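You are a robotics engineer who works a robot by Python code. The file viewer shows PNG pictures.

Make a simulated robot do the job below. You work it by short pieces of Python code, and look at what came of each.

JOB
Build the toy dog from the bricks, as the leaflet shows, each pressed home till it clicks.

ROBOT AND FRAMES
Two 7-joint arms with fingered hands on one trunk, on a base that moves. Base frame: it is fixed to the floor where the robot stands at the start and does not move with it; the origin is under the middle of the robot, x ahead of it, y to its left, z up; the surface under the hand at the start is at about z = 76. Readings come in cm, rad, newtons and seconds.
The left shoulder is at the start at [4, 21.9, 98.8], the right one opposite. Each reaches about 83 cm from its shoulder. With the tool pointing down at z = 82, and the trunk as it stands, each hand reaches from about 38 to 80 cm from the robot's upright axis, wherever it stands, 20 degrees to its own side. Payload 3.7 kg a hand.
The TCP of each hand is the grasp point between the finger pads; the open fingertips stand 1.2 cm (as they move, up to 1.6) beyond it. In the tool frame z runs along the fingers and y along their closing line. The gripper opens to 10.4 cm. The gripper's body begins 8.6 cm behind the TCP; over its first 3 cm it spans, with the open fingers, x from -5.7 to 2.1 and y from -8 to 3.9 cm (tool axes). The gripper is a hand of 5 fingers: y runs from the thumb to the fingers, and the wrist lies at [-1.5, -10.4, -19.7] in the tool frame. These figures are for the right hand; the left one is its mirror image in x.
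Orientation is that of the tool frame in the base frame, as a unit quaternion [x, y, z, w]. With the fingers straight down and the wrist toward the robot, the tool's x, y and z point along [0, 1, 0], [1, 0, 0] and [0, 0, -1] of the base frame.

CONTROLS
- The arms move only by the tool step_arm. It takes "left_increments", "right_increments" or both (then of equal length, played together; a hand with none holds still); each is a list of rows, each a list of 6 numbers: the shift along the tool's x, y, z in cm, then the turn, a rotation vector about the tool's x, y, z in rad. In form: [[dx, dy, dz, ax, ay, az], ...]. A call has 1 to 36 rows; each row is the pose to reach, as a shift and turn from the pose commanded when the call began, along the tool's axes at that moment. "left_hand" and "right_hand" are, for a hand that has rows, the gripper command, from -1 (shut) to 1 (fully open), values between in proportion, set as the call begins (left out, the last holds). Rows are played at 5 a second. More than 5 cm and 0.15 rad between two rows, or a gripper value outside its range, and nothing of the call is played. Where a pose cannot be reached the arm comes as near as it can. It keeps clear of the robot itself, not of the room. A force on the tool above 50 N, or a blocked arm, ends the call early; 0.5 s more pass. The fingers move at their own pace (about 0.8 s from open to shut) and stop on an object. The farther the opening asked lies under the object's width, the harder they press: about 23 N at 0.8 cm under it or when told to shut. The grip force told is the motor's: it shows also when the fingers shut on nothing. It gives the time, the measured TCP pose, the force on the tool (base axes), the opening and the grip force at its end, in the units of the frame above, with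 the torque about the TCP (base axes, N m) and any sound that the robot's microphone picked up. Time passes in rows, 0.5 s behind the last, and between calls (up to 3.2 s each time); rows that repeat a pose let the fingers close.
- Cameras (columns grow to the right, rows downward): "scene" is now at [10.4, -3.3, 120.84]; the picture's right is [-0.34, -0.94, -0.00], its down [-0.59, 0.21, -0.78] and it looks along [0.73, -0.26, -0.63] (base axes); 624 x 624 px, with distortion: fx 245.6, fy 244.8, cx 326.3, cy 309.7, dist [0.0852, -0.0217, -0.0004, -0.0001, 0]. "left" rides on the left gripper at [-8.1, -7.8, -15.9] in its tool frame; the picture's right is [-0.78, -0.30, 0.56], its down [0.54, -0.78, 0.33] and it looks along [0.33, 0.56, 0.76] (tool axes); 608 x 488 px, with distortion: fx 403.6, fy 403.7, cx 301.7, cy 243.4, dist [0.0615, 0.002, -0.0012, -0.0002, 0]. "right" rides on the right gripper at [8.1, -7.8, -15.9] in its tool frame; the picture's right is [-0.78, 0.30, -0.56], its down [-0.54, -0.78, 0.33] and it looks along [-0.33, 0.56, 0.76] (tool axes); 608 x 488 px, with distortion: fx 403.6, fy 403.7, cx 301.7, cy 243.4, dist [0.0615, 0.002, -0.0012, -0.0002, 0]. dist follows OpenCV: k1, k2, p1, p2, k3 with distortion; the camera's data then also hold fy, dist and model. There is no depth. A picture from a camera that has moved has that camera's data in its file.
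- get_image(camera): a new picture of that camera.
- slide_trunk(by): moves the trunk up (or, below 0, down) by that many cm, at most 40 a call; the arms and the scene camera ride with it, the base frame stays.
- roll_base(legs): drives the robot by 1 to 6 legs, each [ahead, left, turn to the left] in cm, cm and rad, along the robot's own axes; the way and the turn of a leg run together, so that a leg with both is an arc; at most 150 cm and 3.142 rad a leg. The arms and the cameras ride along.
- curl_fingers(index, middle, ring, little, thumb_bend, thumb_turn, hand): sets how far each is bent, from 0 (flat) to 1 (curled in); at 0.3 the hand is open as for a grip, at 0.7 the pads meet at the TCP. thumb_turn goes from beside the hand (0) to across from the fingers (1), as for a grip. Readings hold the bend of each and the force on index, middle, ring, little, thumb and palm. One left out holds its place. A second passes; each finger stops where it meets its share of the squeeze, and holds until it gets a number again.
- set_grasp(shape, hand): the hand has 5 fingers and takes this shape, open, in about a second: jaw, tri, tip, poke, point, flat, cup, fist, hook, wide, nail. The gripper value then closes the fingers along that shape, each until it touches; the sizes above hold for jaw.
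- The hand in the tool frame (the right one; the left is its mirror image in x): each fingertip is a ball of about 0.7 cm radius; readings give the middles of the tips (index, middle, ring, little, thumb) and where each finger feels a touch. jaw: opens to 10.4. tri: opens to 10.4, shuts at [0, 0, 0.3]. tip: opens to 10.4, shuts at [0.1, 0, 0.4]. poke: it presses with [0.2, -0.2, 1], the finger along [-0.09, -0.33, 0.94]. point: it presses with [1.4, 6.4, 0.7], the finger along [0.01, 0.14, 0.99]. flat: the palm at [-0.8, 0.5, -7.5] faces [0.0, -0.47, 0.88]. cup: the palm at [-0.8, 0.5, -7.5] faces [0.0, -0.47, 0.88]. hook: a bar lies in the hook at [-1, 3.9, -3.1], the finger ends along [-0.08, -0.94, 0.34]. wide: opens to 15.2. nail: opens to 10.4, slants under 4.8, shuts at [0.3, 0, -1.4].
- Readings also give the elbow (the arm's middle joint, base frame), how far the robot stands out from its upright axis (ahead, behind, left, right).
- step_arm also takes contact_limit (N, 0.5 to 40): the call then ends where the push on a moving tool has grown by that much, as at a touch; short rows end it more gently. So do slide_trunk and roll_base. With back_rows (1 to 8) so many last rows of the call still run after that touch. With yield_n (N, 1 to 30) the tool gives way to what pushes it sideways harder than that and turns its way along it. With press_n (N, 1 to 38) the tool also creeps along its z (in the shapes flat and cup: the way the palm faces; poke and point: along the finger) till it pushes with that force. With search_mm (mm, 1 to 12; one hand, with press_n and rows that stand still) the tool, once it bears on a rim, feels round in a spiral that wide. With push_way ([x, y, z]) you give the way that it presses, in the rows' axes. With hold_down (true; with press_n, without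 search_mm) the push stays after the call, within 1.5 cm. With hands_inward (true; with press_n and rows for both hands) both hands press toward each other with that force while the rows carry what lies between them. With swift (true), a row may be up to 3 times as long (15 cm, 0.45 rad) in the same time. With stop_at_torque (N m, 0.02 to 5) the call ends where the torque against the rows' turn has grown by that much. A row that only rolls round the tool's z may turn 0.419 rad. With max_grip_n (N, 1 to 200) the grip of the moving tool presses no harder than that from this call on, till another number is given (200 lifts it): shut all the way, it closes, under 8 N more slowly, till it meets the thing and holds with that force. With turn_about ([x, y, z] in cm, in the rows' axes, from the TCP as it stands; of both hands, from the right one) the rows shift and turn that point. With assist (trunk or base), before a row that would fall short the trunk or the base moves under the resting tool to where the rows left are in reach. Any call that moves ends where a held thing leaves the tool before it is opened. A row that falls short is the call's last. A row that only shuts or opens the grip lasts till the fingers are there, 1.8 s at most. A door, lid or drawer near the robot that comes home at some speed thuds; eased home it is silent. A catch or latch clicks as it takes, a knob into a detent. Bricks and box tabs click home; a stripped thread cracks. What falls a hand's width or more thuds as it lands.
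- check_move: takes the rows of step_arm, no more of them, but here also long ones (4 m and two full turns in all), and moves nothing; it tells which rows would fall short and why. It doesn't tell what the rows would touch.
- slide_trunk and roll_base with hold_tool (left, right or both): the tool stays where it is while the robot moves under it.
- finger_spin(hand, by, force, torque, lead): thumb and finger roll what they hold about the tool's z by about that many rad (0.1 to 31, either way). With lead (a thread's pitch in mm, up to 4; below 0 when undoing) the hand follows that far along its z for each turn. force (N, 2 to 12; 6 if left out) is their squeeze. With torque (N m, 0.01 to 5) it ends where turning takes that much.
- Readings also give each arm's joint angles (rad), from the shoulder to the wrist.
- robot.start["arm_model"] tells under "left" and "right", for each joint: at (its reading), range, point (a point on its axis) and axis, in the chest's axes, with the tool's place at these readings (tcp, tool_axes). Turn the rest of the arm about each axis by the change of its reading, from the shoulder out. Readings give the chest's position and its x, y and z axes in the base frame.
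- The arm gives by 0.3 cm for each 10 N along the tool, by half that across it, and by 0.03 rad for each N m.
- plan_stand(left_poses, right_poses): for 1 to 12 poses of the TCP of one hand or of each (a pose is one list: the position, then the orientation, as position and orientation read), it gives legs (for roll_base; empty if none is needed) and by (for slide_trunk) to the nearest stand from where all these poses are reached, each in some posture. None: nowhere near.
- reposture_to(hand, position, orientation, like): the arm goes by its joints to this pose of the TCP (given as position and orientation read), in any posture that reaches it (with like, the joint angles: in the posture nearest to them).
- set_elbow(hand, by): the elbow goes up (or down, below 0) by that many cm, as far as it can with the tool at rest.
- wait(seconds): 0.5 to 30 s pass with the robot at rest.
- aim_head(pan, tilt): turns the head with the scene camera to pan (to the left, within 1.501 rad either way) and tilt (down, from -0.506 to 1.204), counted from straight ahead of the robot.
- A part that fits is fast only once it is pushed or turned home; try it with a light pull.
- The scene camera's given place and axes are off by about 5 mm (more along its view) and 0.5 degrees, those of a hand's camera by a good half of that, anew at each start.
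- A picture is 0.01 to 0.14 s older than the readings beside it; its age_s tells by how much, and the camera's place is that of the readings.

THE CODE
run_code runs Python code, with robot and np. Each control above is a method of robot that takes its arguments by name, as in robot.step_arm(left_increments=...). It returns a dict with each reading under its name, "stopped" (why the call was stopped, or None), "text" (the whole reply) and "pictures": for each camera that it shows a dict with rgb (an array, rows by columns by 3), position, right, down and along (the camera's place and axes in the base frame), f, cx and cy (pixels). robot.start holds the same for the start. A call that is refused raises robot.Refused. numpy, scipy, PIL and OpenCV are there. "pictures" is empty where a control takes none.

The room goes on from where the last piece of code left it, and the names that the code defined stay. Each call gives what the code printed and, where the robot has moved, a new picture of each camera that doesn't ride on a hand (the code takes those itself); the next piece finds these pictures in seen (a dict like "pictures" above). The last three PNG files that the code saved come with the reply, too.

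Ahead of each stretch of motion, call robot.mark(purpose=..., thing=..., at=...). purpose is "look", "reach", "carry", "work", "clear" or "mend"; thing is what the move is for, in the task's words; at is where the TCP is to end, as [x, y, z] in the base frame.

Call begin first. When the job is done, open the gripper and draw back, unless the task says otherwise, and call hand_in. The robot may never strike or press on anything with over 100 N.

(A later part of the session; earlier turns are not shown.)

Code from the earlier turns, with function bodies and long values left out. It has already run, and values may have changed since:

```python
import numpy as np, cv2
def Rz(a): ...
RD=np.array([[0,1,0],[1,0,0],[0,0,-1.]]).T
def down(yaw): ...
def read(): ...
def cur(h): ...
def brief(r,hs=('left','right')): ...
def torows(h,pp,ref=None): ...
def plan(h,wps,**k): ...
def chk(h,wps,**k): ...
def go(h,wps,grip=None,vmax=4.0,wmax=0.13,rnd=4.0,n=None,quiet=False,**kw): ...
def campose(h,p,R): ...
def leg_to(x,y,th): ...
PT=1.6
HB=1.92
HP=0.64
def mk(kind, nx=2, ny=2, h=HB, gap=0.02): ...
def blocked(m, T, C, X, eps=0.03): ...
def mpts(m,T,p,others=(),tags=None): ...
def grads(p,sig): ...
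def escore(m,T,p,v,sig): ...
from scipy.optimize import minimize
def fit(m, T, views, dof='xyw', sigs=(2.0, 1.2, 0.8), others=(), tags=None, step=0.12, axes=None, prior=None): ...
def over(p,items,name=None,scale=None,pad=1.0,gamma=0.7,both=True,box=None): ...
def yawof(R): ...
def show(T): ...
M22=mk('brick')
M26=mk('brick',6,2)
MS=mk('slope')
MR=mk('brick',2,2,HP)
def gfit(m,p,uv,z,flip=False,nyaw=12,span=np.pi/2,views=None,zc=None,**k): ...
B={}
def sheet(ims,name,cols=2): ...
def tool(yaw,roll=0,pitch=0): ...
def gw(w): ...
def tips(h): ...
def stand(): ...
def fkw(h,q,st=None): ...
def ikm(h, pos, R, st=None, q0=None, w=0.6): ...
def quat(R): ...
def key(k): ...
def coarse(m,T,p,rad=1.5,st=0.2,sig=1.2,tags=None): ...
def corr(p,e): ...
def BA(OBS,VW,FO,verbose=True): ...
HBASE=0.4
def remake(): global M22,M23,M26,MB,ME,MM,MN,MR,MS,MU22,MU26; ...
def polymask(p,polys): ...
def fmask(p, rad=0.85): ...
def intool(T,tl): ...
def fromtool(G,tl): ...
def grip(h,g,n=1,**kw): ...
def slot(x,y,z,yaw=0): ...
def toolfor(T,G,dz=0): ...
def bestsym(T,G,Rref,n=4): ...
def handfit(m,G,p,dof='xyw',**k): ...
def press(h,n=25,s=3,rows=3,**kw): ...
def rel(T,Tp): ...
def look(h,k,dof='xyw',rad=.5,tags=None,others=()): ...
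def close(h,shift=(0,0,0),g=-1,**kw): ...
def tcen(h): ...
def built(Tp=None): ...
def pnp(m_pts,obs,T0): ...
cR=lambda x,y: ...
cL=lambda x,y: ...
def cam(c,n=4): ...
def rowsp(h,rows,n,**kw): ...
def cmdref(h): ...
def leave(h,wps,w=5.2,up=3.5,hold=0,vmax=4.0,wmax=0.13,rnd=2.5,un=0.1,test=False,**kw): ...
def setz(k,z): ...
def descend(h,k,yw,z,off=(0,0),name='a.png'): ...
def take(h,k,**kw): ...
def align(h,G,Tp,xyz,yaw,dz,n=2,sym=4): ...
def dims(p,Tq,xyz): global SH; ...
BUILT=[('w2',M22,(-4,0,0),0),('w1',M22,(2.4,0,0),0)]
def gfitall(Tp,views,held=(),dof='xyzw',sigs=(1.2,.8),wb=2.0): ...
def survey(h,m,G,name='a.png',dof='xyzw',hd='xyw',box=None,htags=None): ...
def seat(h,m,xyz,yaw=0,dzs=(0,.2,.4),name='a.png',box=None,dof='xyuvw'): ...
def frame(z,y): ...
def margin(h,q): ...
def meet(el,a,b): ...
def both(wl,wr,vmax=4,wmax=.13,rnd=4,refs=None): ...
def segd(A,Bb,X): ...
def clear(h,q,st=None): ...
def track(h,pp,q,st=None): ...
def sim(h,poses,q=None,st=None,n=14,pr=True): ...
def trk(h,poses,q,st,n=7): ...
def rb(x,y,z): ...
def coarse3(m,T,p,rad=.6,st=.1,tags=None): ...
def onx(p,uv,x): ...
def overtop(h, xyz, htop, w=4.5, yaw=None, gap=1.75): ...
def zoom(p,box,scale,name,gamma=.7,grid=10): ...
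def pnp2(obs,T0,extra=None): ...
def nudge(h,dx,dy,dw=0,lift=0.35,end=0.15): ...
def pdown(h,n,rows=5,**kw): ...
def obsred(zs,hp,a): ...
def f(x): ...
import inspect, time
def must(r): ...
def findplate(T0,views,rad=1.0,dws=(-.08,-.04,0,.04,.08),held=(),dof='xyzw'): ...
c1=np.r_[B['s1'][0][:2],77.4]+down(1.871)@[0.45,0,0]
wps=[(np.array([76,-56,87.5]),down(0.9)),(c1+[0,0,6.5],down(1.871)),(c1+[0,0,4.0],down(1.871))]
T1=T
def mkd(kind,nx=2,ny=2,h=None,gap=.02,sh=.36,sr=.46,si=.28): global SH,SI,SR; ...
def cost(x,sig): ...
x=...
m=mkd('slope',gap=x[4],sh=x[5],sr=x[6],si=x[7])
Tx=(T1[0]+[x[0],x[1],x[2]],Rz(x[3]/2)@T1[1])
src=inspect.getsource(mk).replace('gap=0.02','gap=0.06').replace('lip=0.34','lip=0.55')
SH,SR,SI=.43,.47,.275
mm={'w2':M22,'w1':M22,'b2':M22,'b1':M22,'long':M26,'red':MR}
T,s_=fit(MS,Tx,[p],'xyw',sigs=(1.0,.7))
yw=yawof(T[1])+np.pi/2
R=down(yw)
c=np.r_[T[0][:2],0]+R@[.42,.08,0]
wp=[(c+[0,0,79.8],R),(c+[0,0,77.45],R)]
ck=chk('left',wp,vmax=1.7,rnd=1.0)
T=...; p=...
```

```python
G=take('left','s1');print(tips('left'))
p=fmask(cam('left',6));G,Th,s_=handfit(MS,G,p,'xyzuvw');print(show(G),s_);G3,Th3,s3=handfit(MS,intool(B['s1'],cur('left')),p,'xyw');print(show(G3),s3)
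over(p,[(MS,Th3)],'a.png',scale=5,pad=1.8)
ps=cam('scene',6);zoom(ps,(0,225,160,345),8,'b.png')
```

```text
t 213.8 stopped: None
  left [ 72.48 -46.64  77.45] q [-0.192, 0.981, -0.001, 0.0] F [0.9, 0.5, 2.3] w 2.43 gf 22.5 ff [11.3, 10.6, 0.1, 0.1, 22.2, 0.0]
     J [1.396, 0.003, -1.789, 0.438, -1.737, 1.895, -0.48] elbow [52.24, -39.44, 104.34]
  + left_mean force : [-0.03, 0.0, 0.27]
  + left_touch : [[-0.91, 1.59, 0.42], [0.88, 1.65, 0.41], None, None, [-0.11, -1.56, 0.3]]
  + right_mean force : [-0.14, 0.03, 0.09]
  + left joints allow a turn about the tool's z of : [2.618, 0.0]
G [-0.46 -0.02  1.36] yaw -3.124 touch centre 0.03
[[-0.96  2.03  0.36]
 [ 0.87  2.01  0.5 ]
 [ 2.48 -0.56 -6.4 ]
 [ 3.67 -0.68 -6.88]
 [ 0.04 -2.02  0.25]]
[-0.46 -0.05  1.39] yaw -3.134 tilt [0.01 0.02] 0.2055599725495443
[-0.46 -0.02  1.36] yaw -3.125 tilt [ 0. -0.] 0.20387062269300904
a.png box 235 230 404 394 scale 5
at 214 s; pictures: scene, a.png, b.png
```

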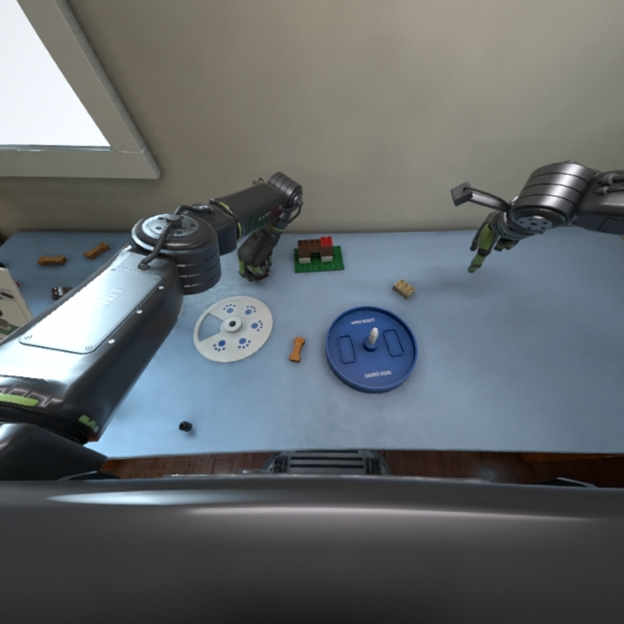

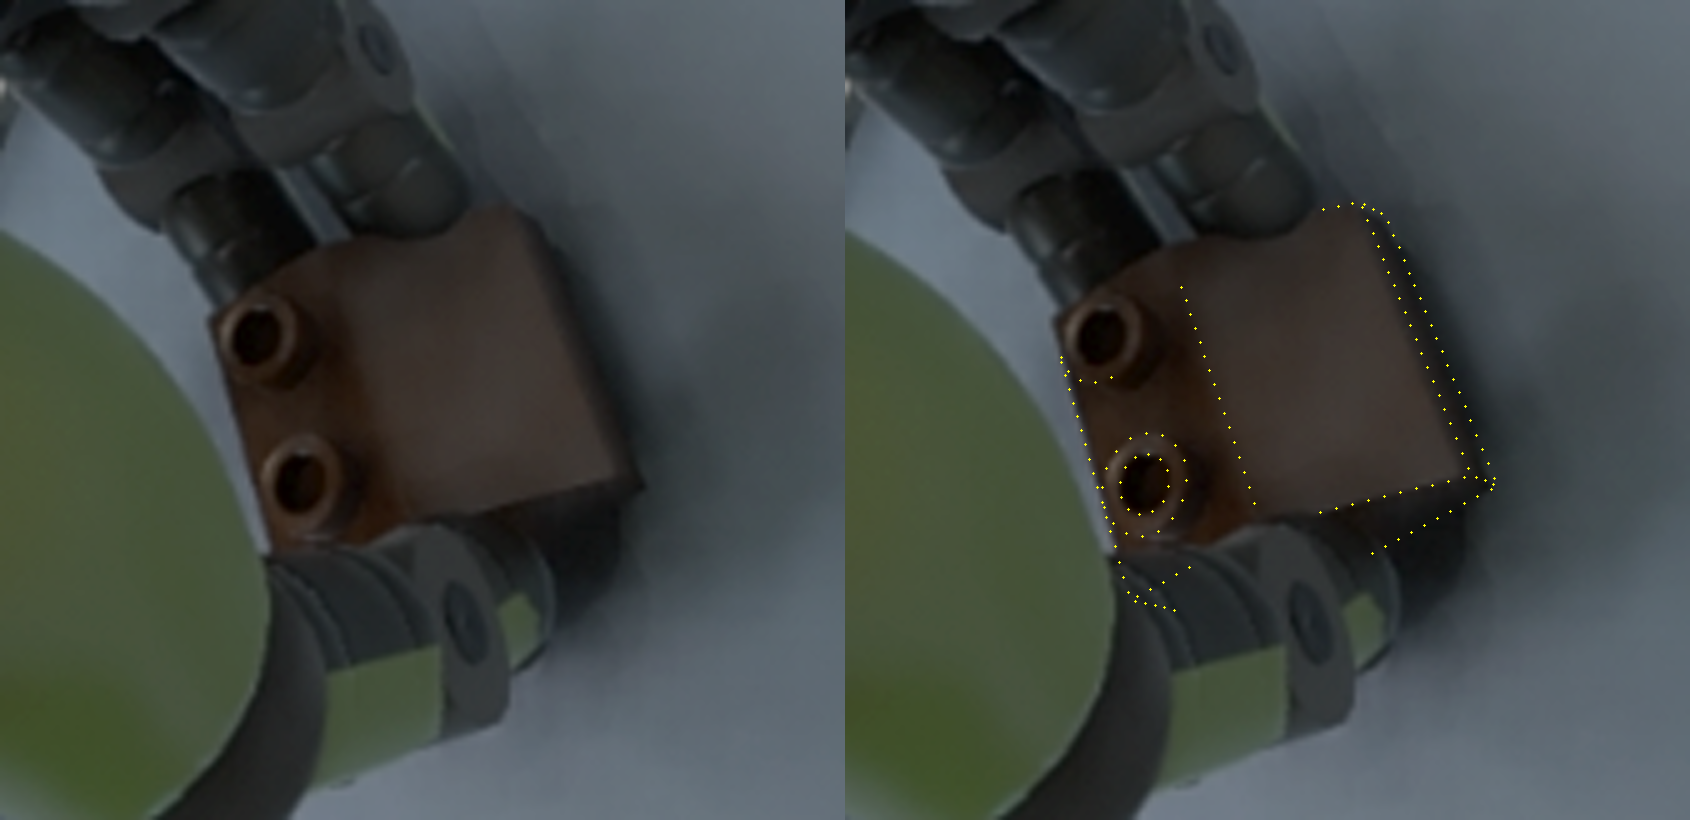

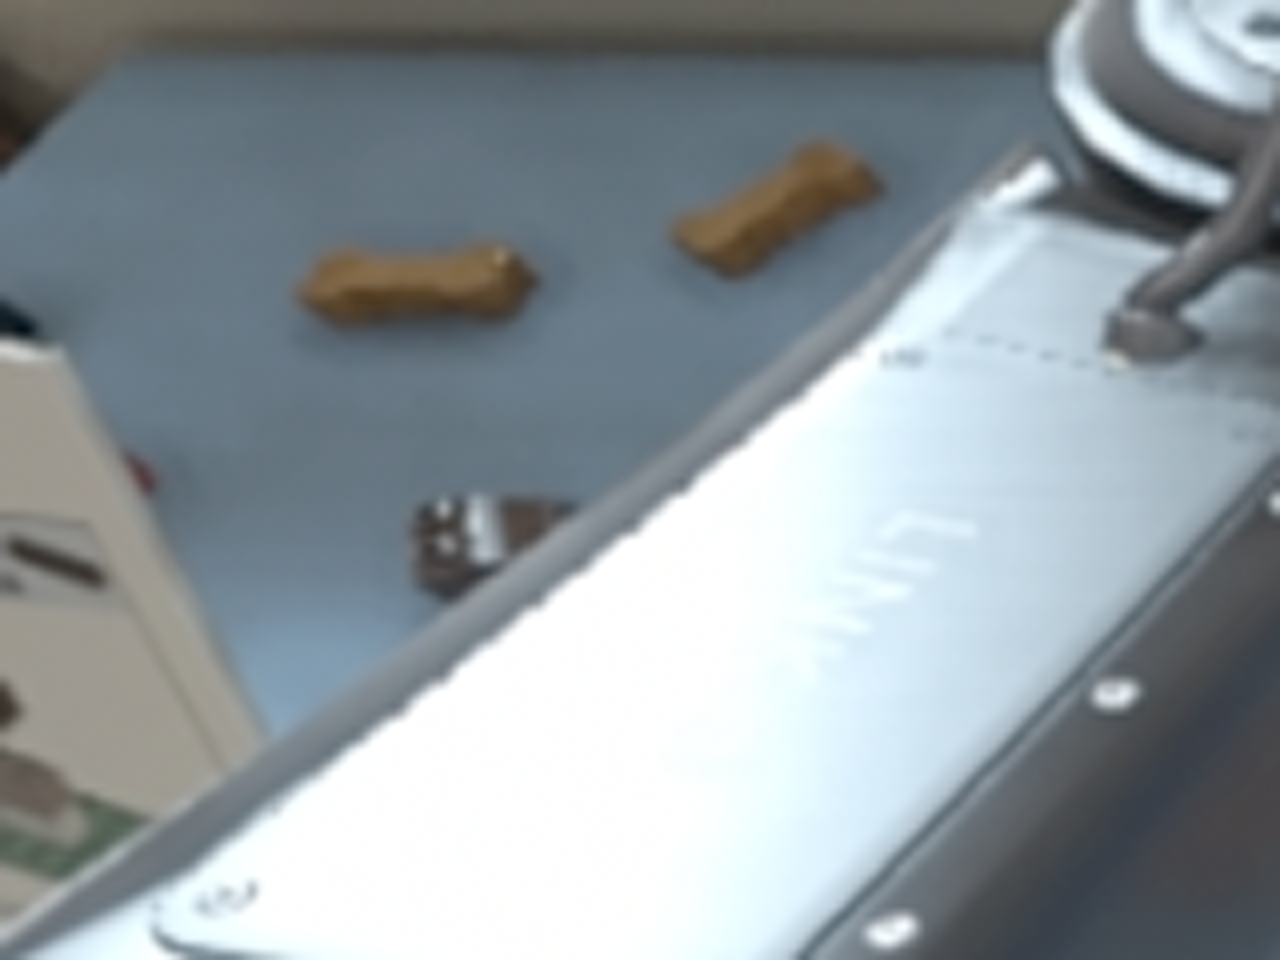

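```python
G=G3;p0,R0=cur('left');ph,Rh=toolfor(slot(-4,0,3*HB,0),G,1.1);print(ph,yawof(Rh@RD.T))
robot.mark(purpose='carry',thing='tail slope',at=list(ph-[0,0,1.1]))
wps=[(p0+[0,0,2.2],down(1.9)),(np.array([73.5,-50.5,86.0]),down(0.9)),(ph+[0,0,1.6],Rh),(ph,Rh)]
ck=chk('left',wps,rnd=2.5);sim('left',[(p0,R0)]+wps,n=20)
if 'every row' in ck['text']:
    r=must(go('left',wps,rnd=2.5));p,G2,Tp=survey('left',MS,G)
```

```text
[ 75.28 -59.34  84.69] -0.15923126812360613
19 rows: every row is in reach
left fingertips at the last pose, as now bent (base frame): [[77.2, -60.3, 84.4], [77.5, -58.5, 84.4], [75.2, -56.5, 91.2], [75.3, -55.4, 91.7], [73.4, -58.8, 84.5]]
left err 0.00 margin 0.10 clear leaflet/table/peg [ 8.95  3.49 24.99] q [ 1.64  0.31 -1.89  1.32 -2.08  1.08 -1.79] elbow [ 60.52 -14.56 111.88]
t 217.9 stopped: None
  left [ 75.5  -59.09  84.81] q [0.76, 0.65, -0.001, -0.001] F [-0.1, 0.3, 0.4] w 2.44 gf 22.6 ff [11.5, 10.3, 0.0, 0.0, 21.9, 0.0]
     J [1.646, 0.325, -1.883, 1.332, -2.08, 1.079, -1.794] elbow [54.5, -29.48, 111.88]
  + left_touch : [[-0.85, 1.59, 0.4], [0.95, 1.6, 0.28], None, None, [-0.11, -1.66, 0.26]]
  + left joints allow a turn about the tool's z of : [0.698, -1.222]
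in hand [-0.46 -0.03  1.36] yaw -3.135 was [-0.46 -0.02  1.36] touch -0.03
plate [ 74.62 -63.69  76.05] yaw -1.744 tilt [0. 0.] | rel [-4.23  0.05  7.  ] yaw 0.011 tilt [-0.  0.]
a.png box 205 215 435 440 scale 4
at 218 s; pictures: scene, a.png
```

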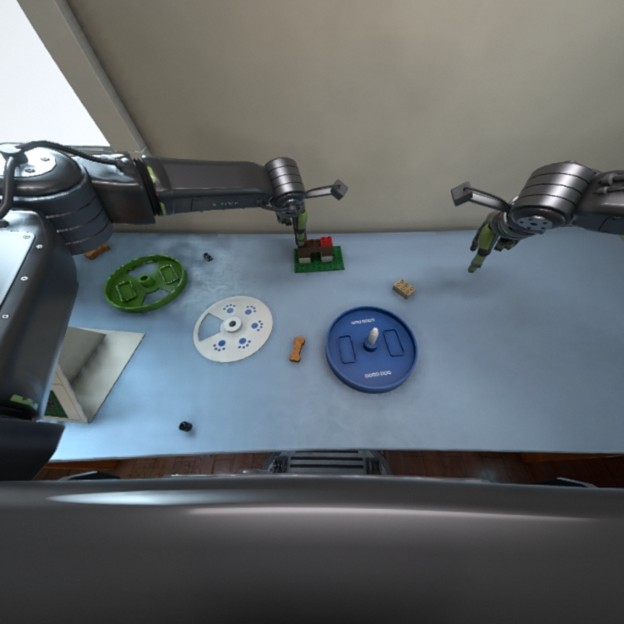

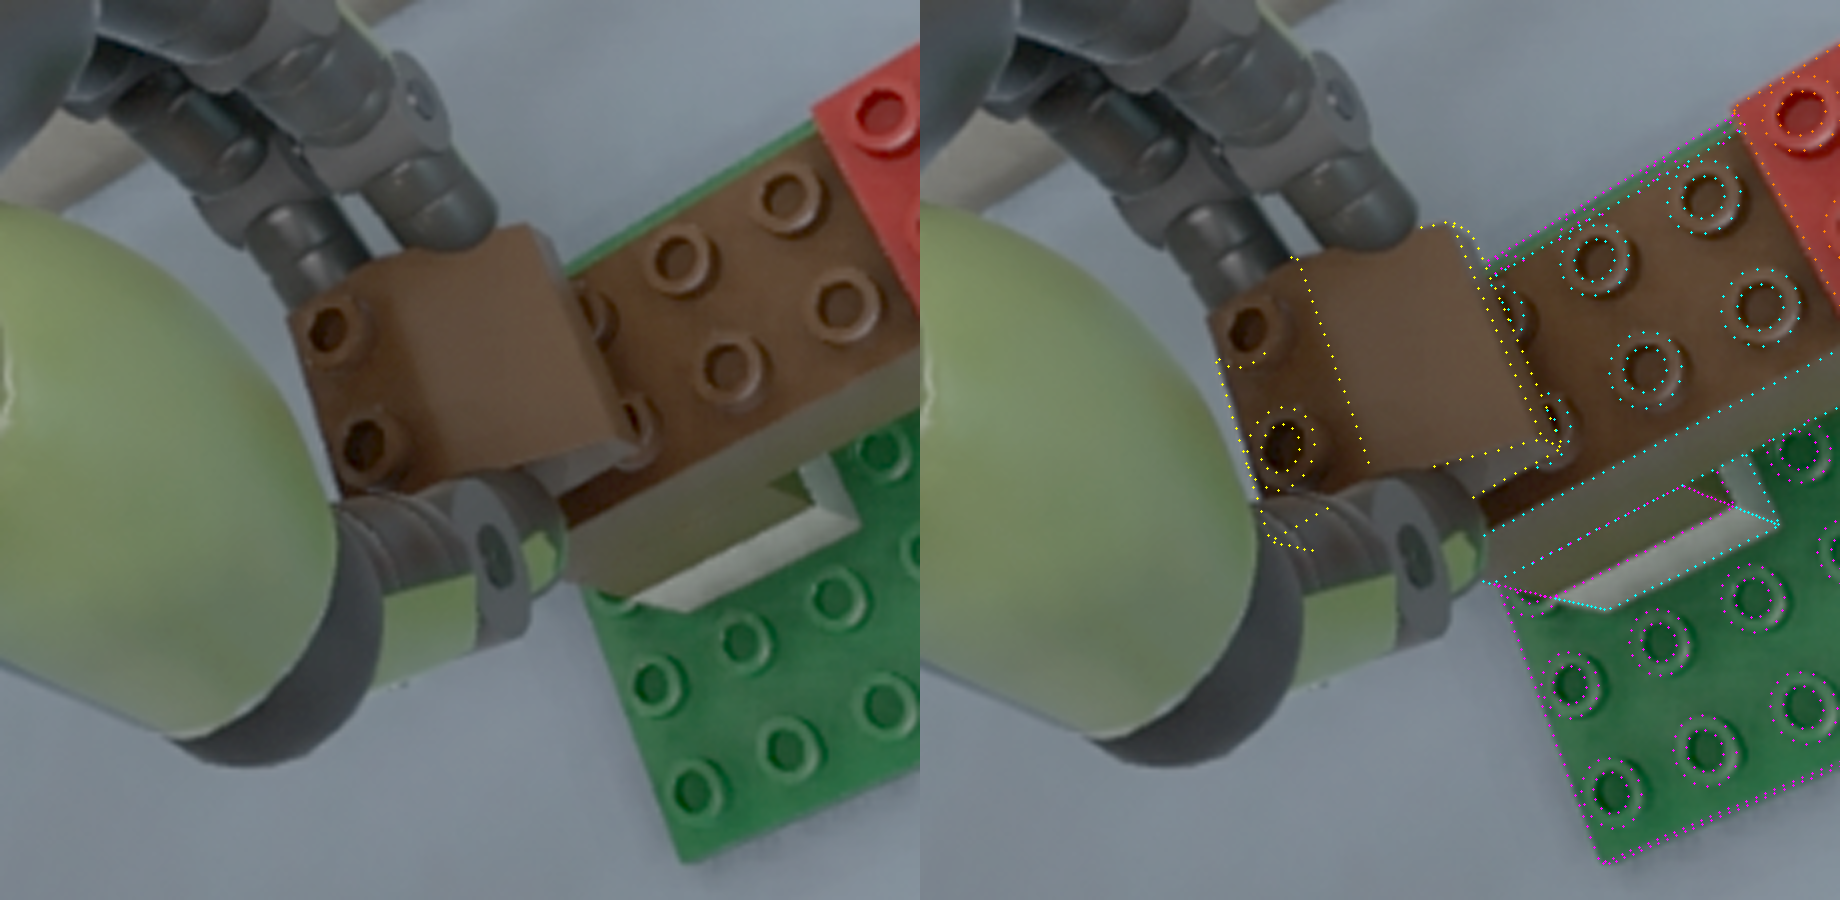

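```python
r=must(align('left',G2,Tp,(-4,0,3*HB),0,0.58,sym=1));p,G2,Tp=survey('left',MS,G2,box=(260,235,460,410))
```

```text
shift [-0.09 -0.22 -0.66] turn [ 0.05 -0.09 -1.06]
t 218.5 stopped: None
  left [ 75.33 -59.32  84.3 ] q [0.763, 0.646, -0.001, 0.0] F [-0.4, 1.0, 3.2] w 2.44 gf 23.0 ff [11.7, 10.3, 0.0, 0.0, 22.5, 0.1]
     J [1.635, 0.318, -1.885, 1.325, -2.089, 1.066, -1.796] elbow [54.65, -29.59, 111.81]
  + left_touch : [[-0.91, 1.67, 0.39], [0.97, 1.55, 0.25], None, None, [-0.15, -1.66, 0.32]]
  + left joints allow a turn about the tool's z of : [0.698, -1.222]
in hand [-0.44 -0.03  1.36] yaw -3.141 was [-0.46 -0.03  1.36] touch -0.03
plate [ 74.52 -63.7   76.12] yaw -1.745 tilt [0. 0.] | rel [-4.01  0.01  6.42] yaw 0.008 tilt [-0. -0.]
a.png box 260 235 460 410 scale 4
at 219 s; pictures: scene, a.png
```

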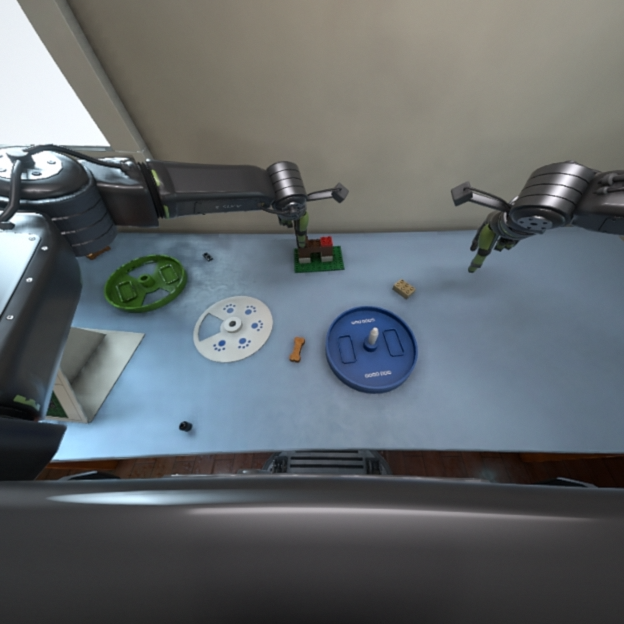

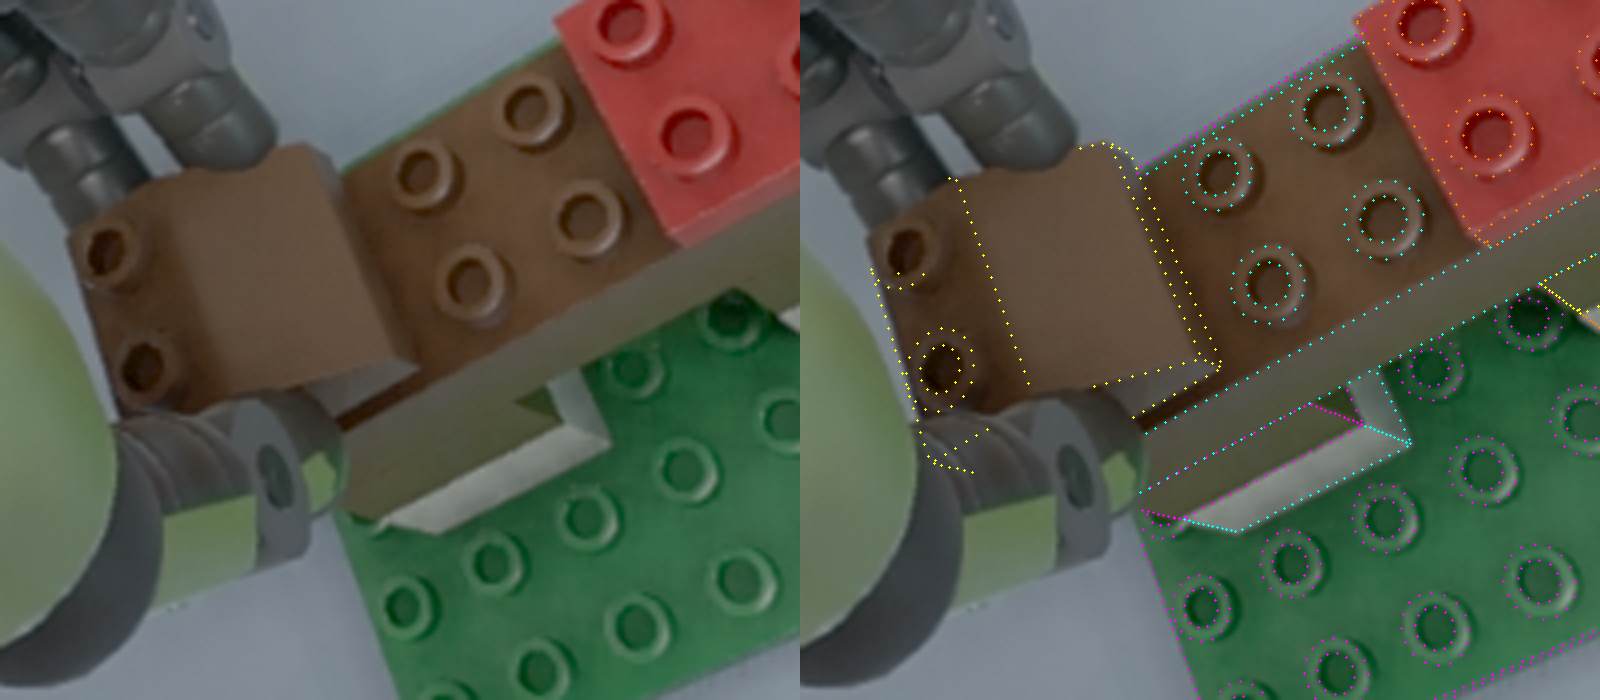

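```python
B['plate']=Tp
robot.mark(purpose='work',thing='tail slope',at=[75.33,-59.32,83.6])
r=must(pdown('left',8,rows=5));p,G3,Tp=survey('left',MS,G2,box=(260,235,460,410))
```

```text
t 219.7 stopped: None
  left [ 75.35 -59.33  84.26] q [0.763, 0.646, -0.002, 0.001] F [-1.2, 1.0, 8.3] w 2.44 gf 22.9 ff [11.8, 10.5, 0.0, 0.1, 23.5, 0.1]
     J [1.632, 0.316, -1.885, 1.318, -2.089, 1.063, -1.798] elbow [54.18, -29.67, 111.56]
  + left_mean force : [-0.84, 1.32, 7.08]
  + left_touch : [[-0.84, 1.47, 0.44], [1.04, 1.5, 0.22], None, None, [-0.11, -1.61, 0.27]]
  + right_mean force : [-0.05, -0.01, 0.11]
  + left joints allow a turn about the tool's z of : [0.698, -1.222]
in hand [-0.42 -0.02  1.36] yaw 3.140 was [-0.44 -0.03  1.36] touch -0.06
plate [ 74.51 -63.7   76.14] yaw -1.745 tilt [0. 0.] | rel [-4.02  0.04  6.37] yaw 0.011 tilt [-0.01 -0.  ]
a.png box 260 235 460 410 scale 4
at 220 s; pictures: scene, a.png
```

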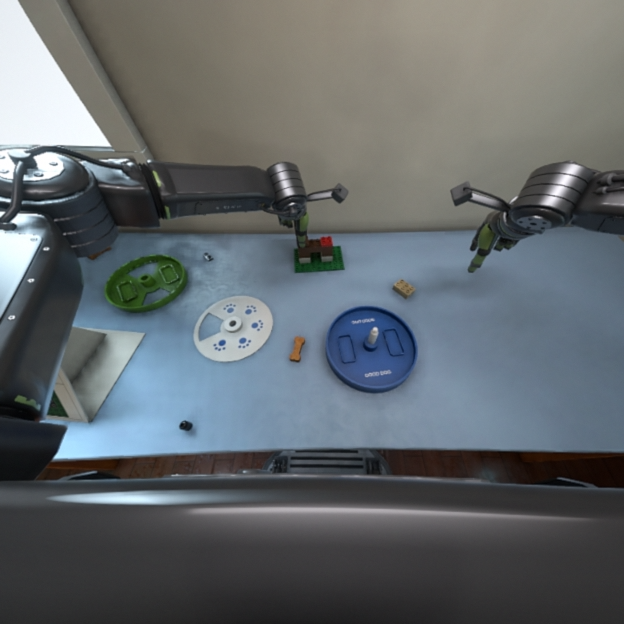

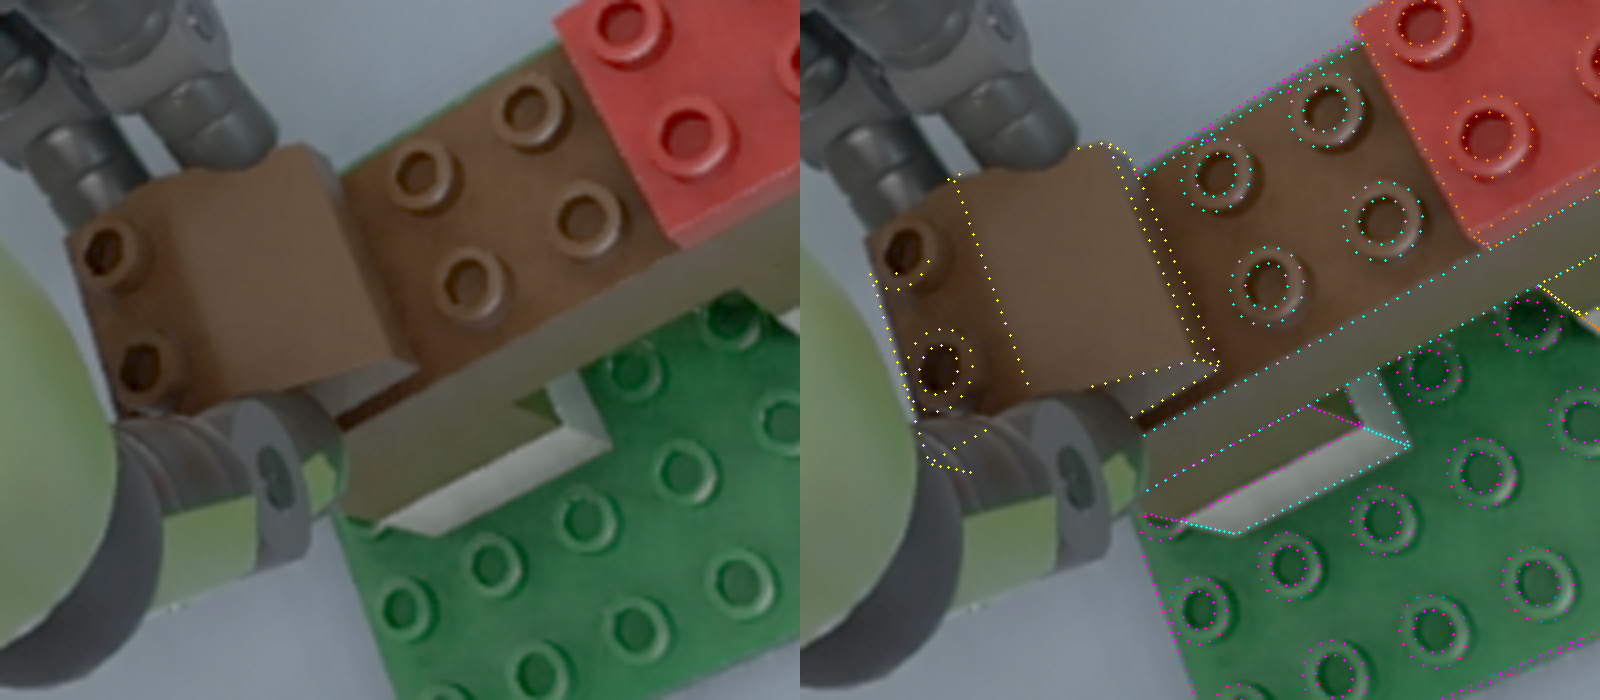

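```python
def ride(p,m,G,Tp,xyz,gap=None):
    # the held part rests on the stud tops: slide the estimate along the camera's ray to that height
    gap=SH if gap is None else gap
    Th=fromtool(G,p['tool']);C=p['position'];zt=Tp[0][2]+HBASE+xyz[2]+gap;X=Th[0]+[0,0,m['h']/2];k=(zt+m['h']/2-C[2])/(X[2]-C[2])
    T=(C+(X-C)*k-[0,0,m['h']/2],Th[1]);rl=rel(T,Tp);print('riding at',show(rl));return rl[0][:2]-np.array(xyz[:2]),yawof(rl[1])
e,w_=ride(p,MS,G3,Tp,(-4,0,3*HB));print(e,w_)
r=must(nudge('left',-e[0],-e[1],-w_,lift=.75,end=.5))
r=must(pdown('left',8,rows=5));p,G4,Tp=survey('left',MS,G3,box=(260,235,460,410))
```

```text
riding at [-4.1   0.13  6.19] yaw 0.011 tilt [-0.01 -0.  ]
[-0.1   0.13] 0.010576881040223288
t 220.7 stopped: None
  left [ 75.28 -59.31  84.34] q [0.766, 0.643, -0.002, -0.001] F [-0.6, 0.8, 0.7] w 2.44 gf 23.2 ff [11.5, 10.5, 0.1, 0.0, 22.4, 0.0]
     J [1.637, 0.321, -1.885, 1.328, -2.086, 1.063, -1.805] elbow [54.42, -29.84, 111.51]
  + left_touch : [[-0.85, 1.5, 0.44], [0.91, 1.59, 0.29], None, None, [-0.02, -1.58, 0.33]]
  + left joints allow a turn about the tool's z of : [0.698, -1.222]
t 221.9 stopped: None
  left [ 75.36 -59.33  84.09] q [0.768, 0.64, 0.001, 0.002] F [-0.3, 1.2, 8.7] w 2.5 gf 22.7 ff [12.5, 10.8, 0.1, 0.0, 23.7, 0.0]
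     J [1.632, 0.323, -1.885, 1.326, -2.098, 1.052, -1.805] elbow [54.46, -29.45, 111.52]
  + left_mean force : [-0.6, 1.35, 6.67]
  + left_touch : [[-0.78, 1.59, 0.4], [0.86, 1.57, 0.25], None, None, [0.0, -1.61, 0.33]]
  + right_mean force : [-0.18, 0.07, -0.01]
  + left joints allow a turn about the tool's z of : [0.698, -1.222]
in hand [-0.35 -0.02  1.36] yaw -3.126 was [-0.42 -0.02  1.36] touch -0.02
plate [ 74.58 -63.67  75.97] yaw -1.747 tilt [0. 0.] | rel [-4.06 -0.01  6.37] yaw -0.020 tilt [-0.   -0.01]
a.png box 260 235 460 410 scale 4
at 222 s; pictures: scene, a.png
```

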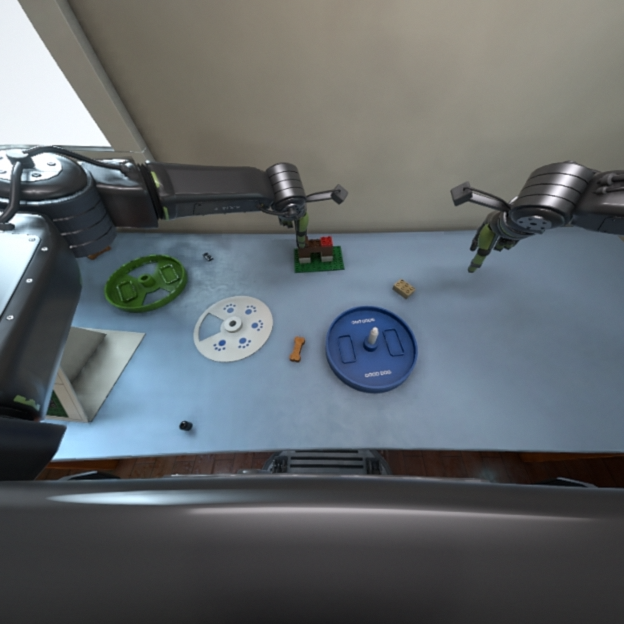

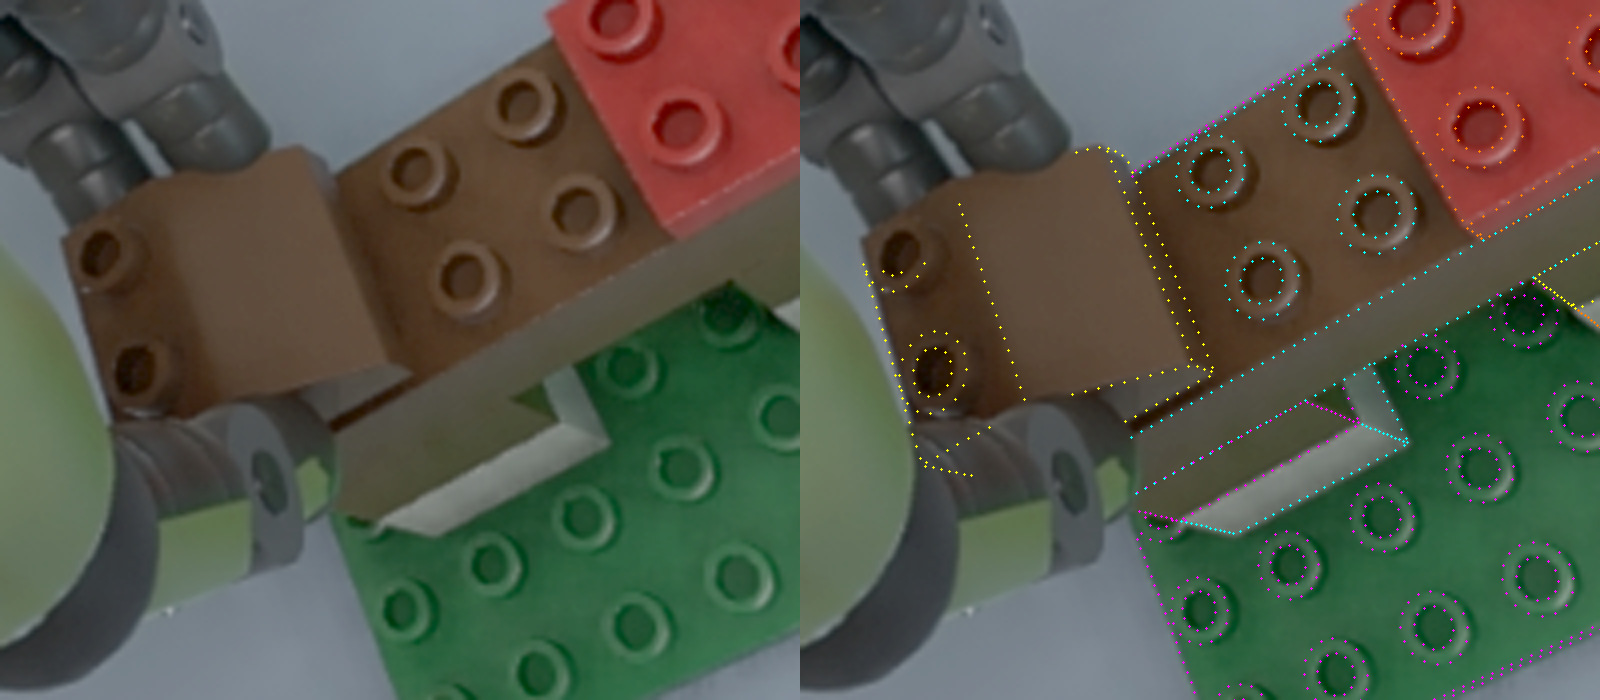

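```python
p=fmask(cam('left',8));p['mask']=p['mask'].copy()
Th=fromtool(G4,p['tool']);Tp=gfitall(Tp,[p],[(MS,Th)],'xyzw');print(show(Tp))
for gp in(0.1,.25,.43):
    e,w_=ride(p,MS,G4,Tp,(-4,0,3*HB),gp);T0=slot(-4+e[0],e[1],3*HB+gp);T0=(Tp[0]+Tp[1]@[-4+e[0],e[1],3*HB+gp+HBASE],Tp[1])
    T,s_=fit(MS,T0,[p],'xyuvw',sigs=(1.2,.7));print('   ',gp,show(rel(T,Tp)),s_)
zoom(p,(265,255,385,365),9,'a.png',gamma=.5)
```

```text
[ 74.58 -63.67  75.97] yaw -1.747 tilt [0. 0.]
riding at [-4.29  0.24  5.86] yaw -0.020 tilt [-0.   -0.01]
    0.1 [-4.29  0.19  5.86] yaw -0.018 tilt [-0.02  0.02] 0.19248292833889952
riding at [-4.22  0.17  6.01] yaw -0.020 tilt [-0.   -0.01]
    0.25 [-4.22  0.12  6.01] yaw -0.016 tilt [-0.02  0.02] 0.19701646094633496
riding at [-4.14  0.08  6.19] yaw -0.020 tilt [-0.   -0.01]
    0.43 [-4.13  0.06  6.19] yaw -0.021 tilt [-0.01 -0.  ] 0.19927963557255843
at 222 s; pictures: a.png
```

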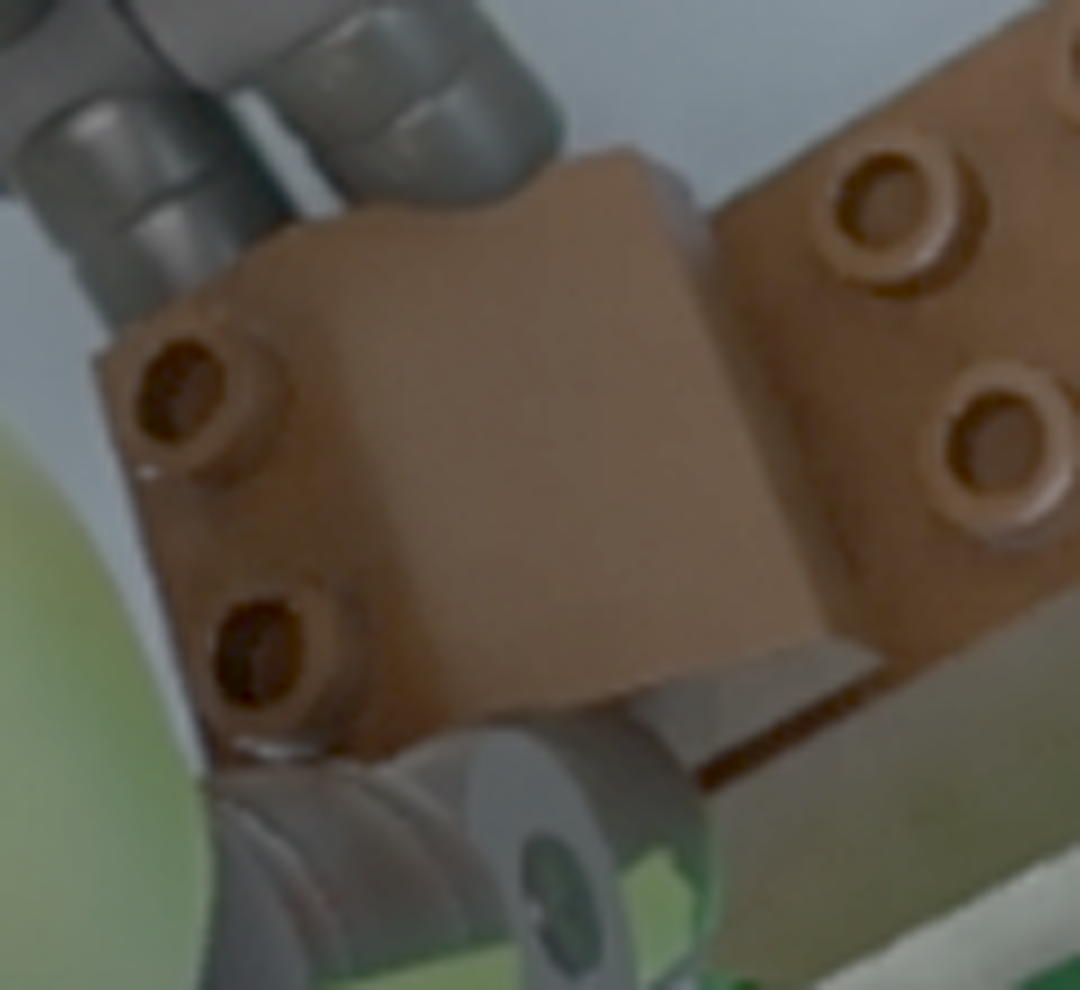

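```python
def rayG(p,m,G,Tp,xyz,gap=None):
    gap=SH if gap is None else gap
    Th=fromtool(G,p['tool']);C=p['position'];zt=Tp[0][2]+HBASE+xyz[2]+gap;X=Th[0]+[0,0,m['h']/2];k=(zt+m['h']/2-C[2])/(X[2]-C[2])
    return intool((C+(X-C)*k-[0,0,m['h']/2],Th[1]),p['tool'])
G5=rayG(p,MS,G4,Tp,(-4,0,3*HB));print(show(G5));B['plate']=Tp
r=must(nudge('left',0.15,-0.07,0.012,lift=.8,end=.6))
p,G6,Tp=survey('left',MS,G5,box=(260,235,460,410))
```

```text
[-0.27  0.06  1.53] yaw -3.126 tilt [ 0. -0.]
t 222.9 stopped: None
  left [ 75.15 -59.41  84.2 ] q [0.764, 0.645, -0.001, -0.001] F [1.0, 0.1, 0.1] w 2.47 gf 22.8 ff [12.0, 10.7, 0.0, 0.0, 22.7, 0.0]
     J [1.637, 0.316, -1.883, 1.328, -2.091, 1.072, -1.792] elbow [54.42, -29.6, 111.22]
  + left_touch : [[-0.7, 1.54, 0.39], [0.95, 1.61, 0.32], None, None, [-0.03, -1.58, 0.33]]
  + left joints allow a turn about the tool's z of : [0.698, -1.222]
in hand [-0.29  0.04  1.53] yaw -3.117 was [-0.27  0.06  1.53] touch -0.00
plate [ 74.5  -63.63  75.99] yaw -1.748 tilt [0. 0.] | rel [-3.98 -0.06  6.28] yaw -0.016 tilt [-0.  0.]
a.png box 260 235 460 410 scale 4
at 223 s; pictures: scene, a.png
```

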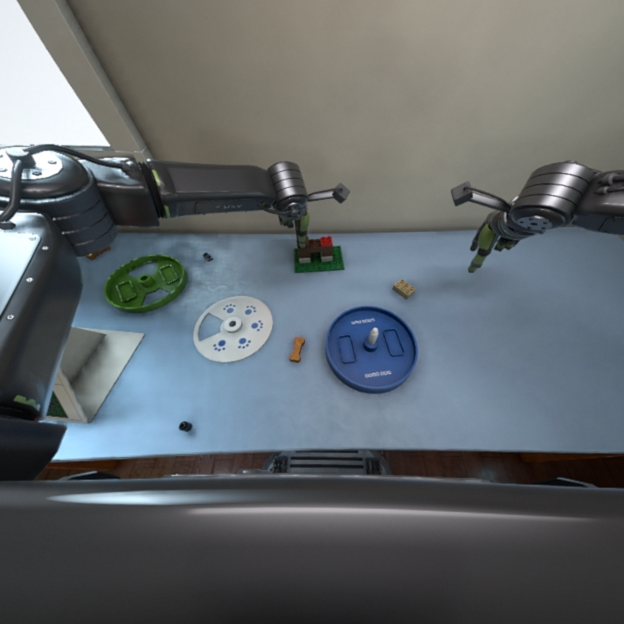

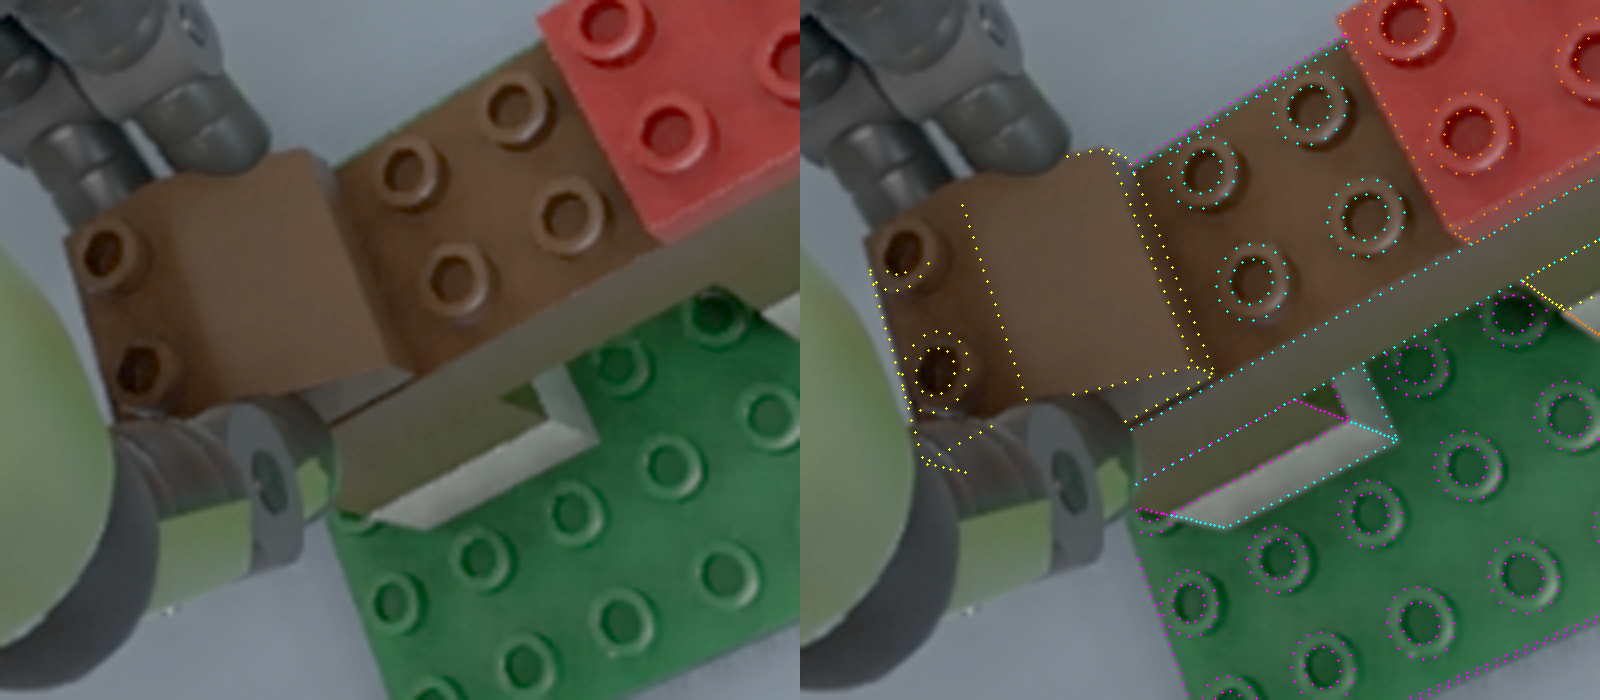

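```python
B['plate']=Tp;p0,R0=cur('left');d=R0.T@(Tp[1]@[0,0.03,0]+[0,0,-0.15])
r=must(rowsp('left',[list(d)+[0,0,-0.008]]*5,8,push_way=[0,0,1]));p,G7,Tp=survey('left',MS,G6,box=(260,235,460,410))
```

```text
t 224.1 stopped: None
  left [ 75.26 -59.55  84.05] q [0.761, 0.648, 0.0, 0.001] F [-0.2, 1.4, 7.9] w 2.48 gf 22.9 ff [11.7, 10.5, 0.1, 0.0, 23.7, 0.0]
     J [1.63, 0.311, -1.885, 1.319, -2.098, 1.07, -1.784] elbow [54.67, -29.72, 111.67]
  + left_mean force : [-0.67, 0.91, 7.77]
  + left_touch : [[-0.79, 1.46, 0.38], [0.92, 1.51, 0.37], None, None, [0.03, -1.67, 0.31]]
  + right_mean force : [-0.16, -0.04, 0.12]
  + left joints allow a turn about the tool's z of : [0.698, -1.222]
in hand [-0.26  0.05  1.53] yaw -3.118 was [-0.29  0.04  1.53] touch -0.09
plate [ 74.53 -63.7   76.08] yaw -1.745 tilt [0. 0.] | rel [-3.95  0.05  6.04] yaw -0.009 tilt [-0. -0.]
a.png box 260 235 460 410 scale 4
at 224 s; pictures: scene, a.png
```

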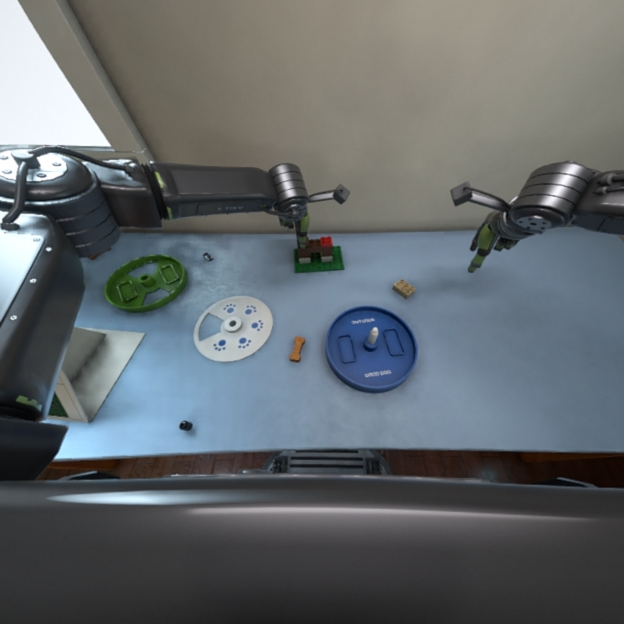

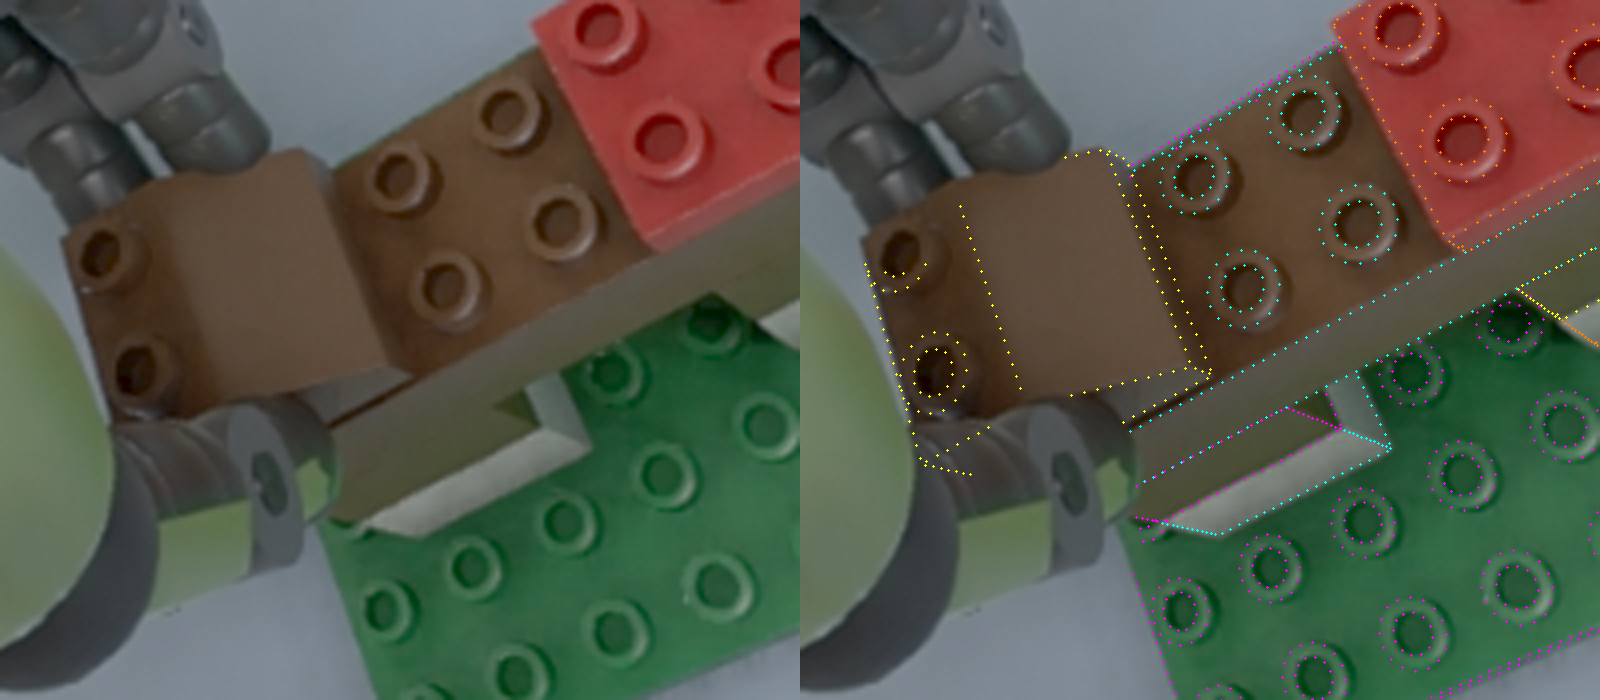

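```python
B['plate']=Tp
r=pdown('left',26,rows=7);p=fmask(cam('left',6));zoom(p,(245,235,425,400),6,'a.png',gamma=.55);print(tips('left'))
```

```text
t 225.7 stopped: None
  left [ 75.29 -59.58  83.63] q [0.76, 0.65, 0.002, 0.006] F [-2.5, 3.7, 24.1] w 2.54 gf 23.3 ff [12.3, 11.0, 0.1, 0.1, 25.9, 0.0]
     J [1.616, 0.305, -1.888, 1.307, -2.115, 1.058, -1.772] elbow [54.38, -30.14, 110.99]
  + left_mean force : [-1.65, 3.23, 19.9]
  + left_touch : [[-0.9, 1.53, 0.32], [0.95, 1.44, 0.25], None, None, [-0.07, -1.73, 0.3]]
  + right_mean force : [0.04, 0.0, -0.05]
  + left joints allow a turn about the tool's z of : [0.698, -1.222]
  + heard : click
[[-0.93  1.94  0.31]
 [ 0.89  1.91  0.32]
 [ 2.55 -0.43 -6.56]
 [ 3.7  -0.52 -6.94]
 [ 0.03 -2.12  0.33]]
at 226 s; pictures: scene, a.png
```

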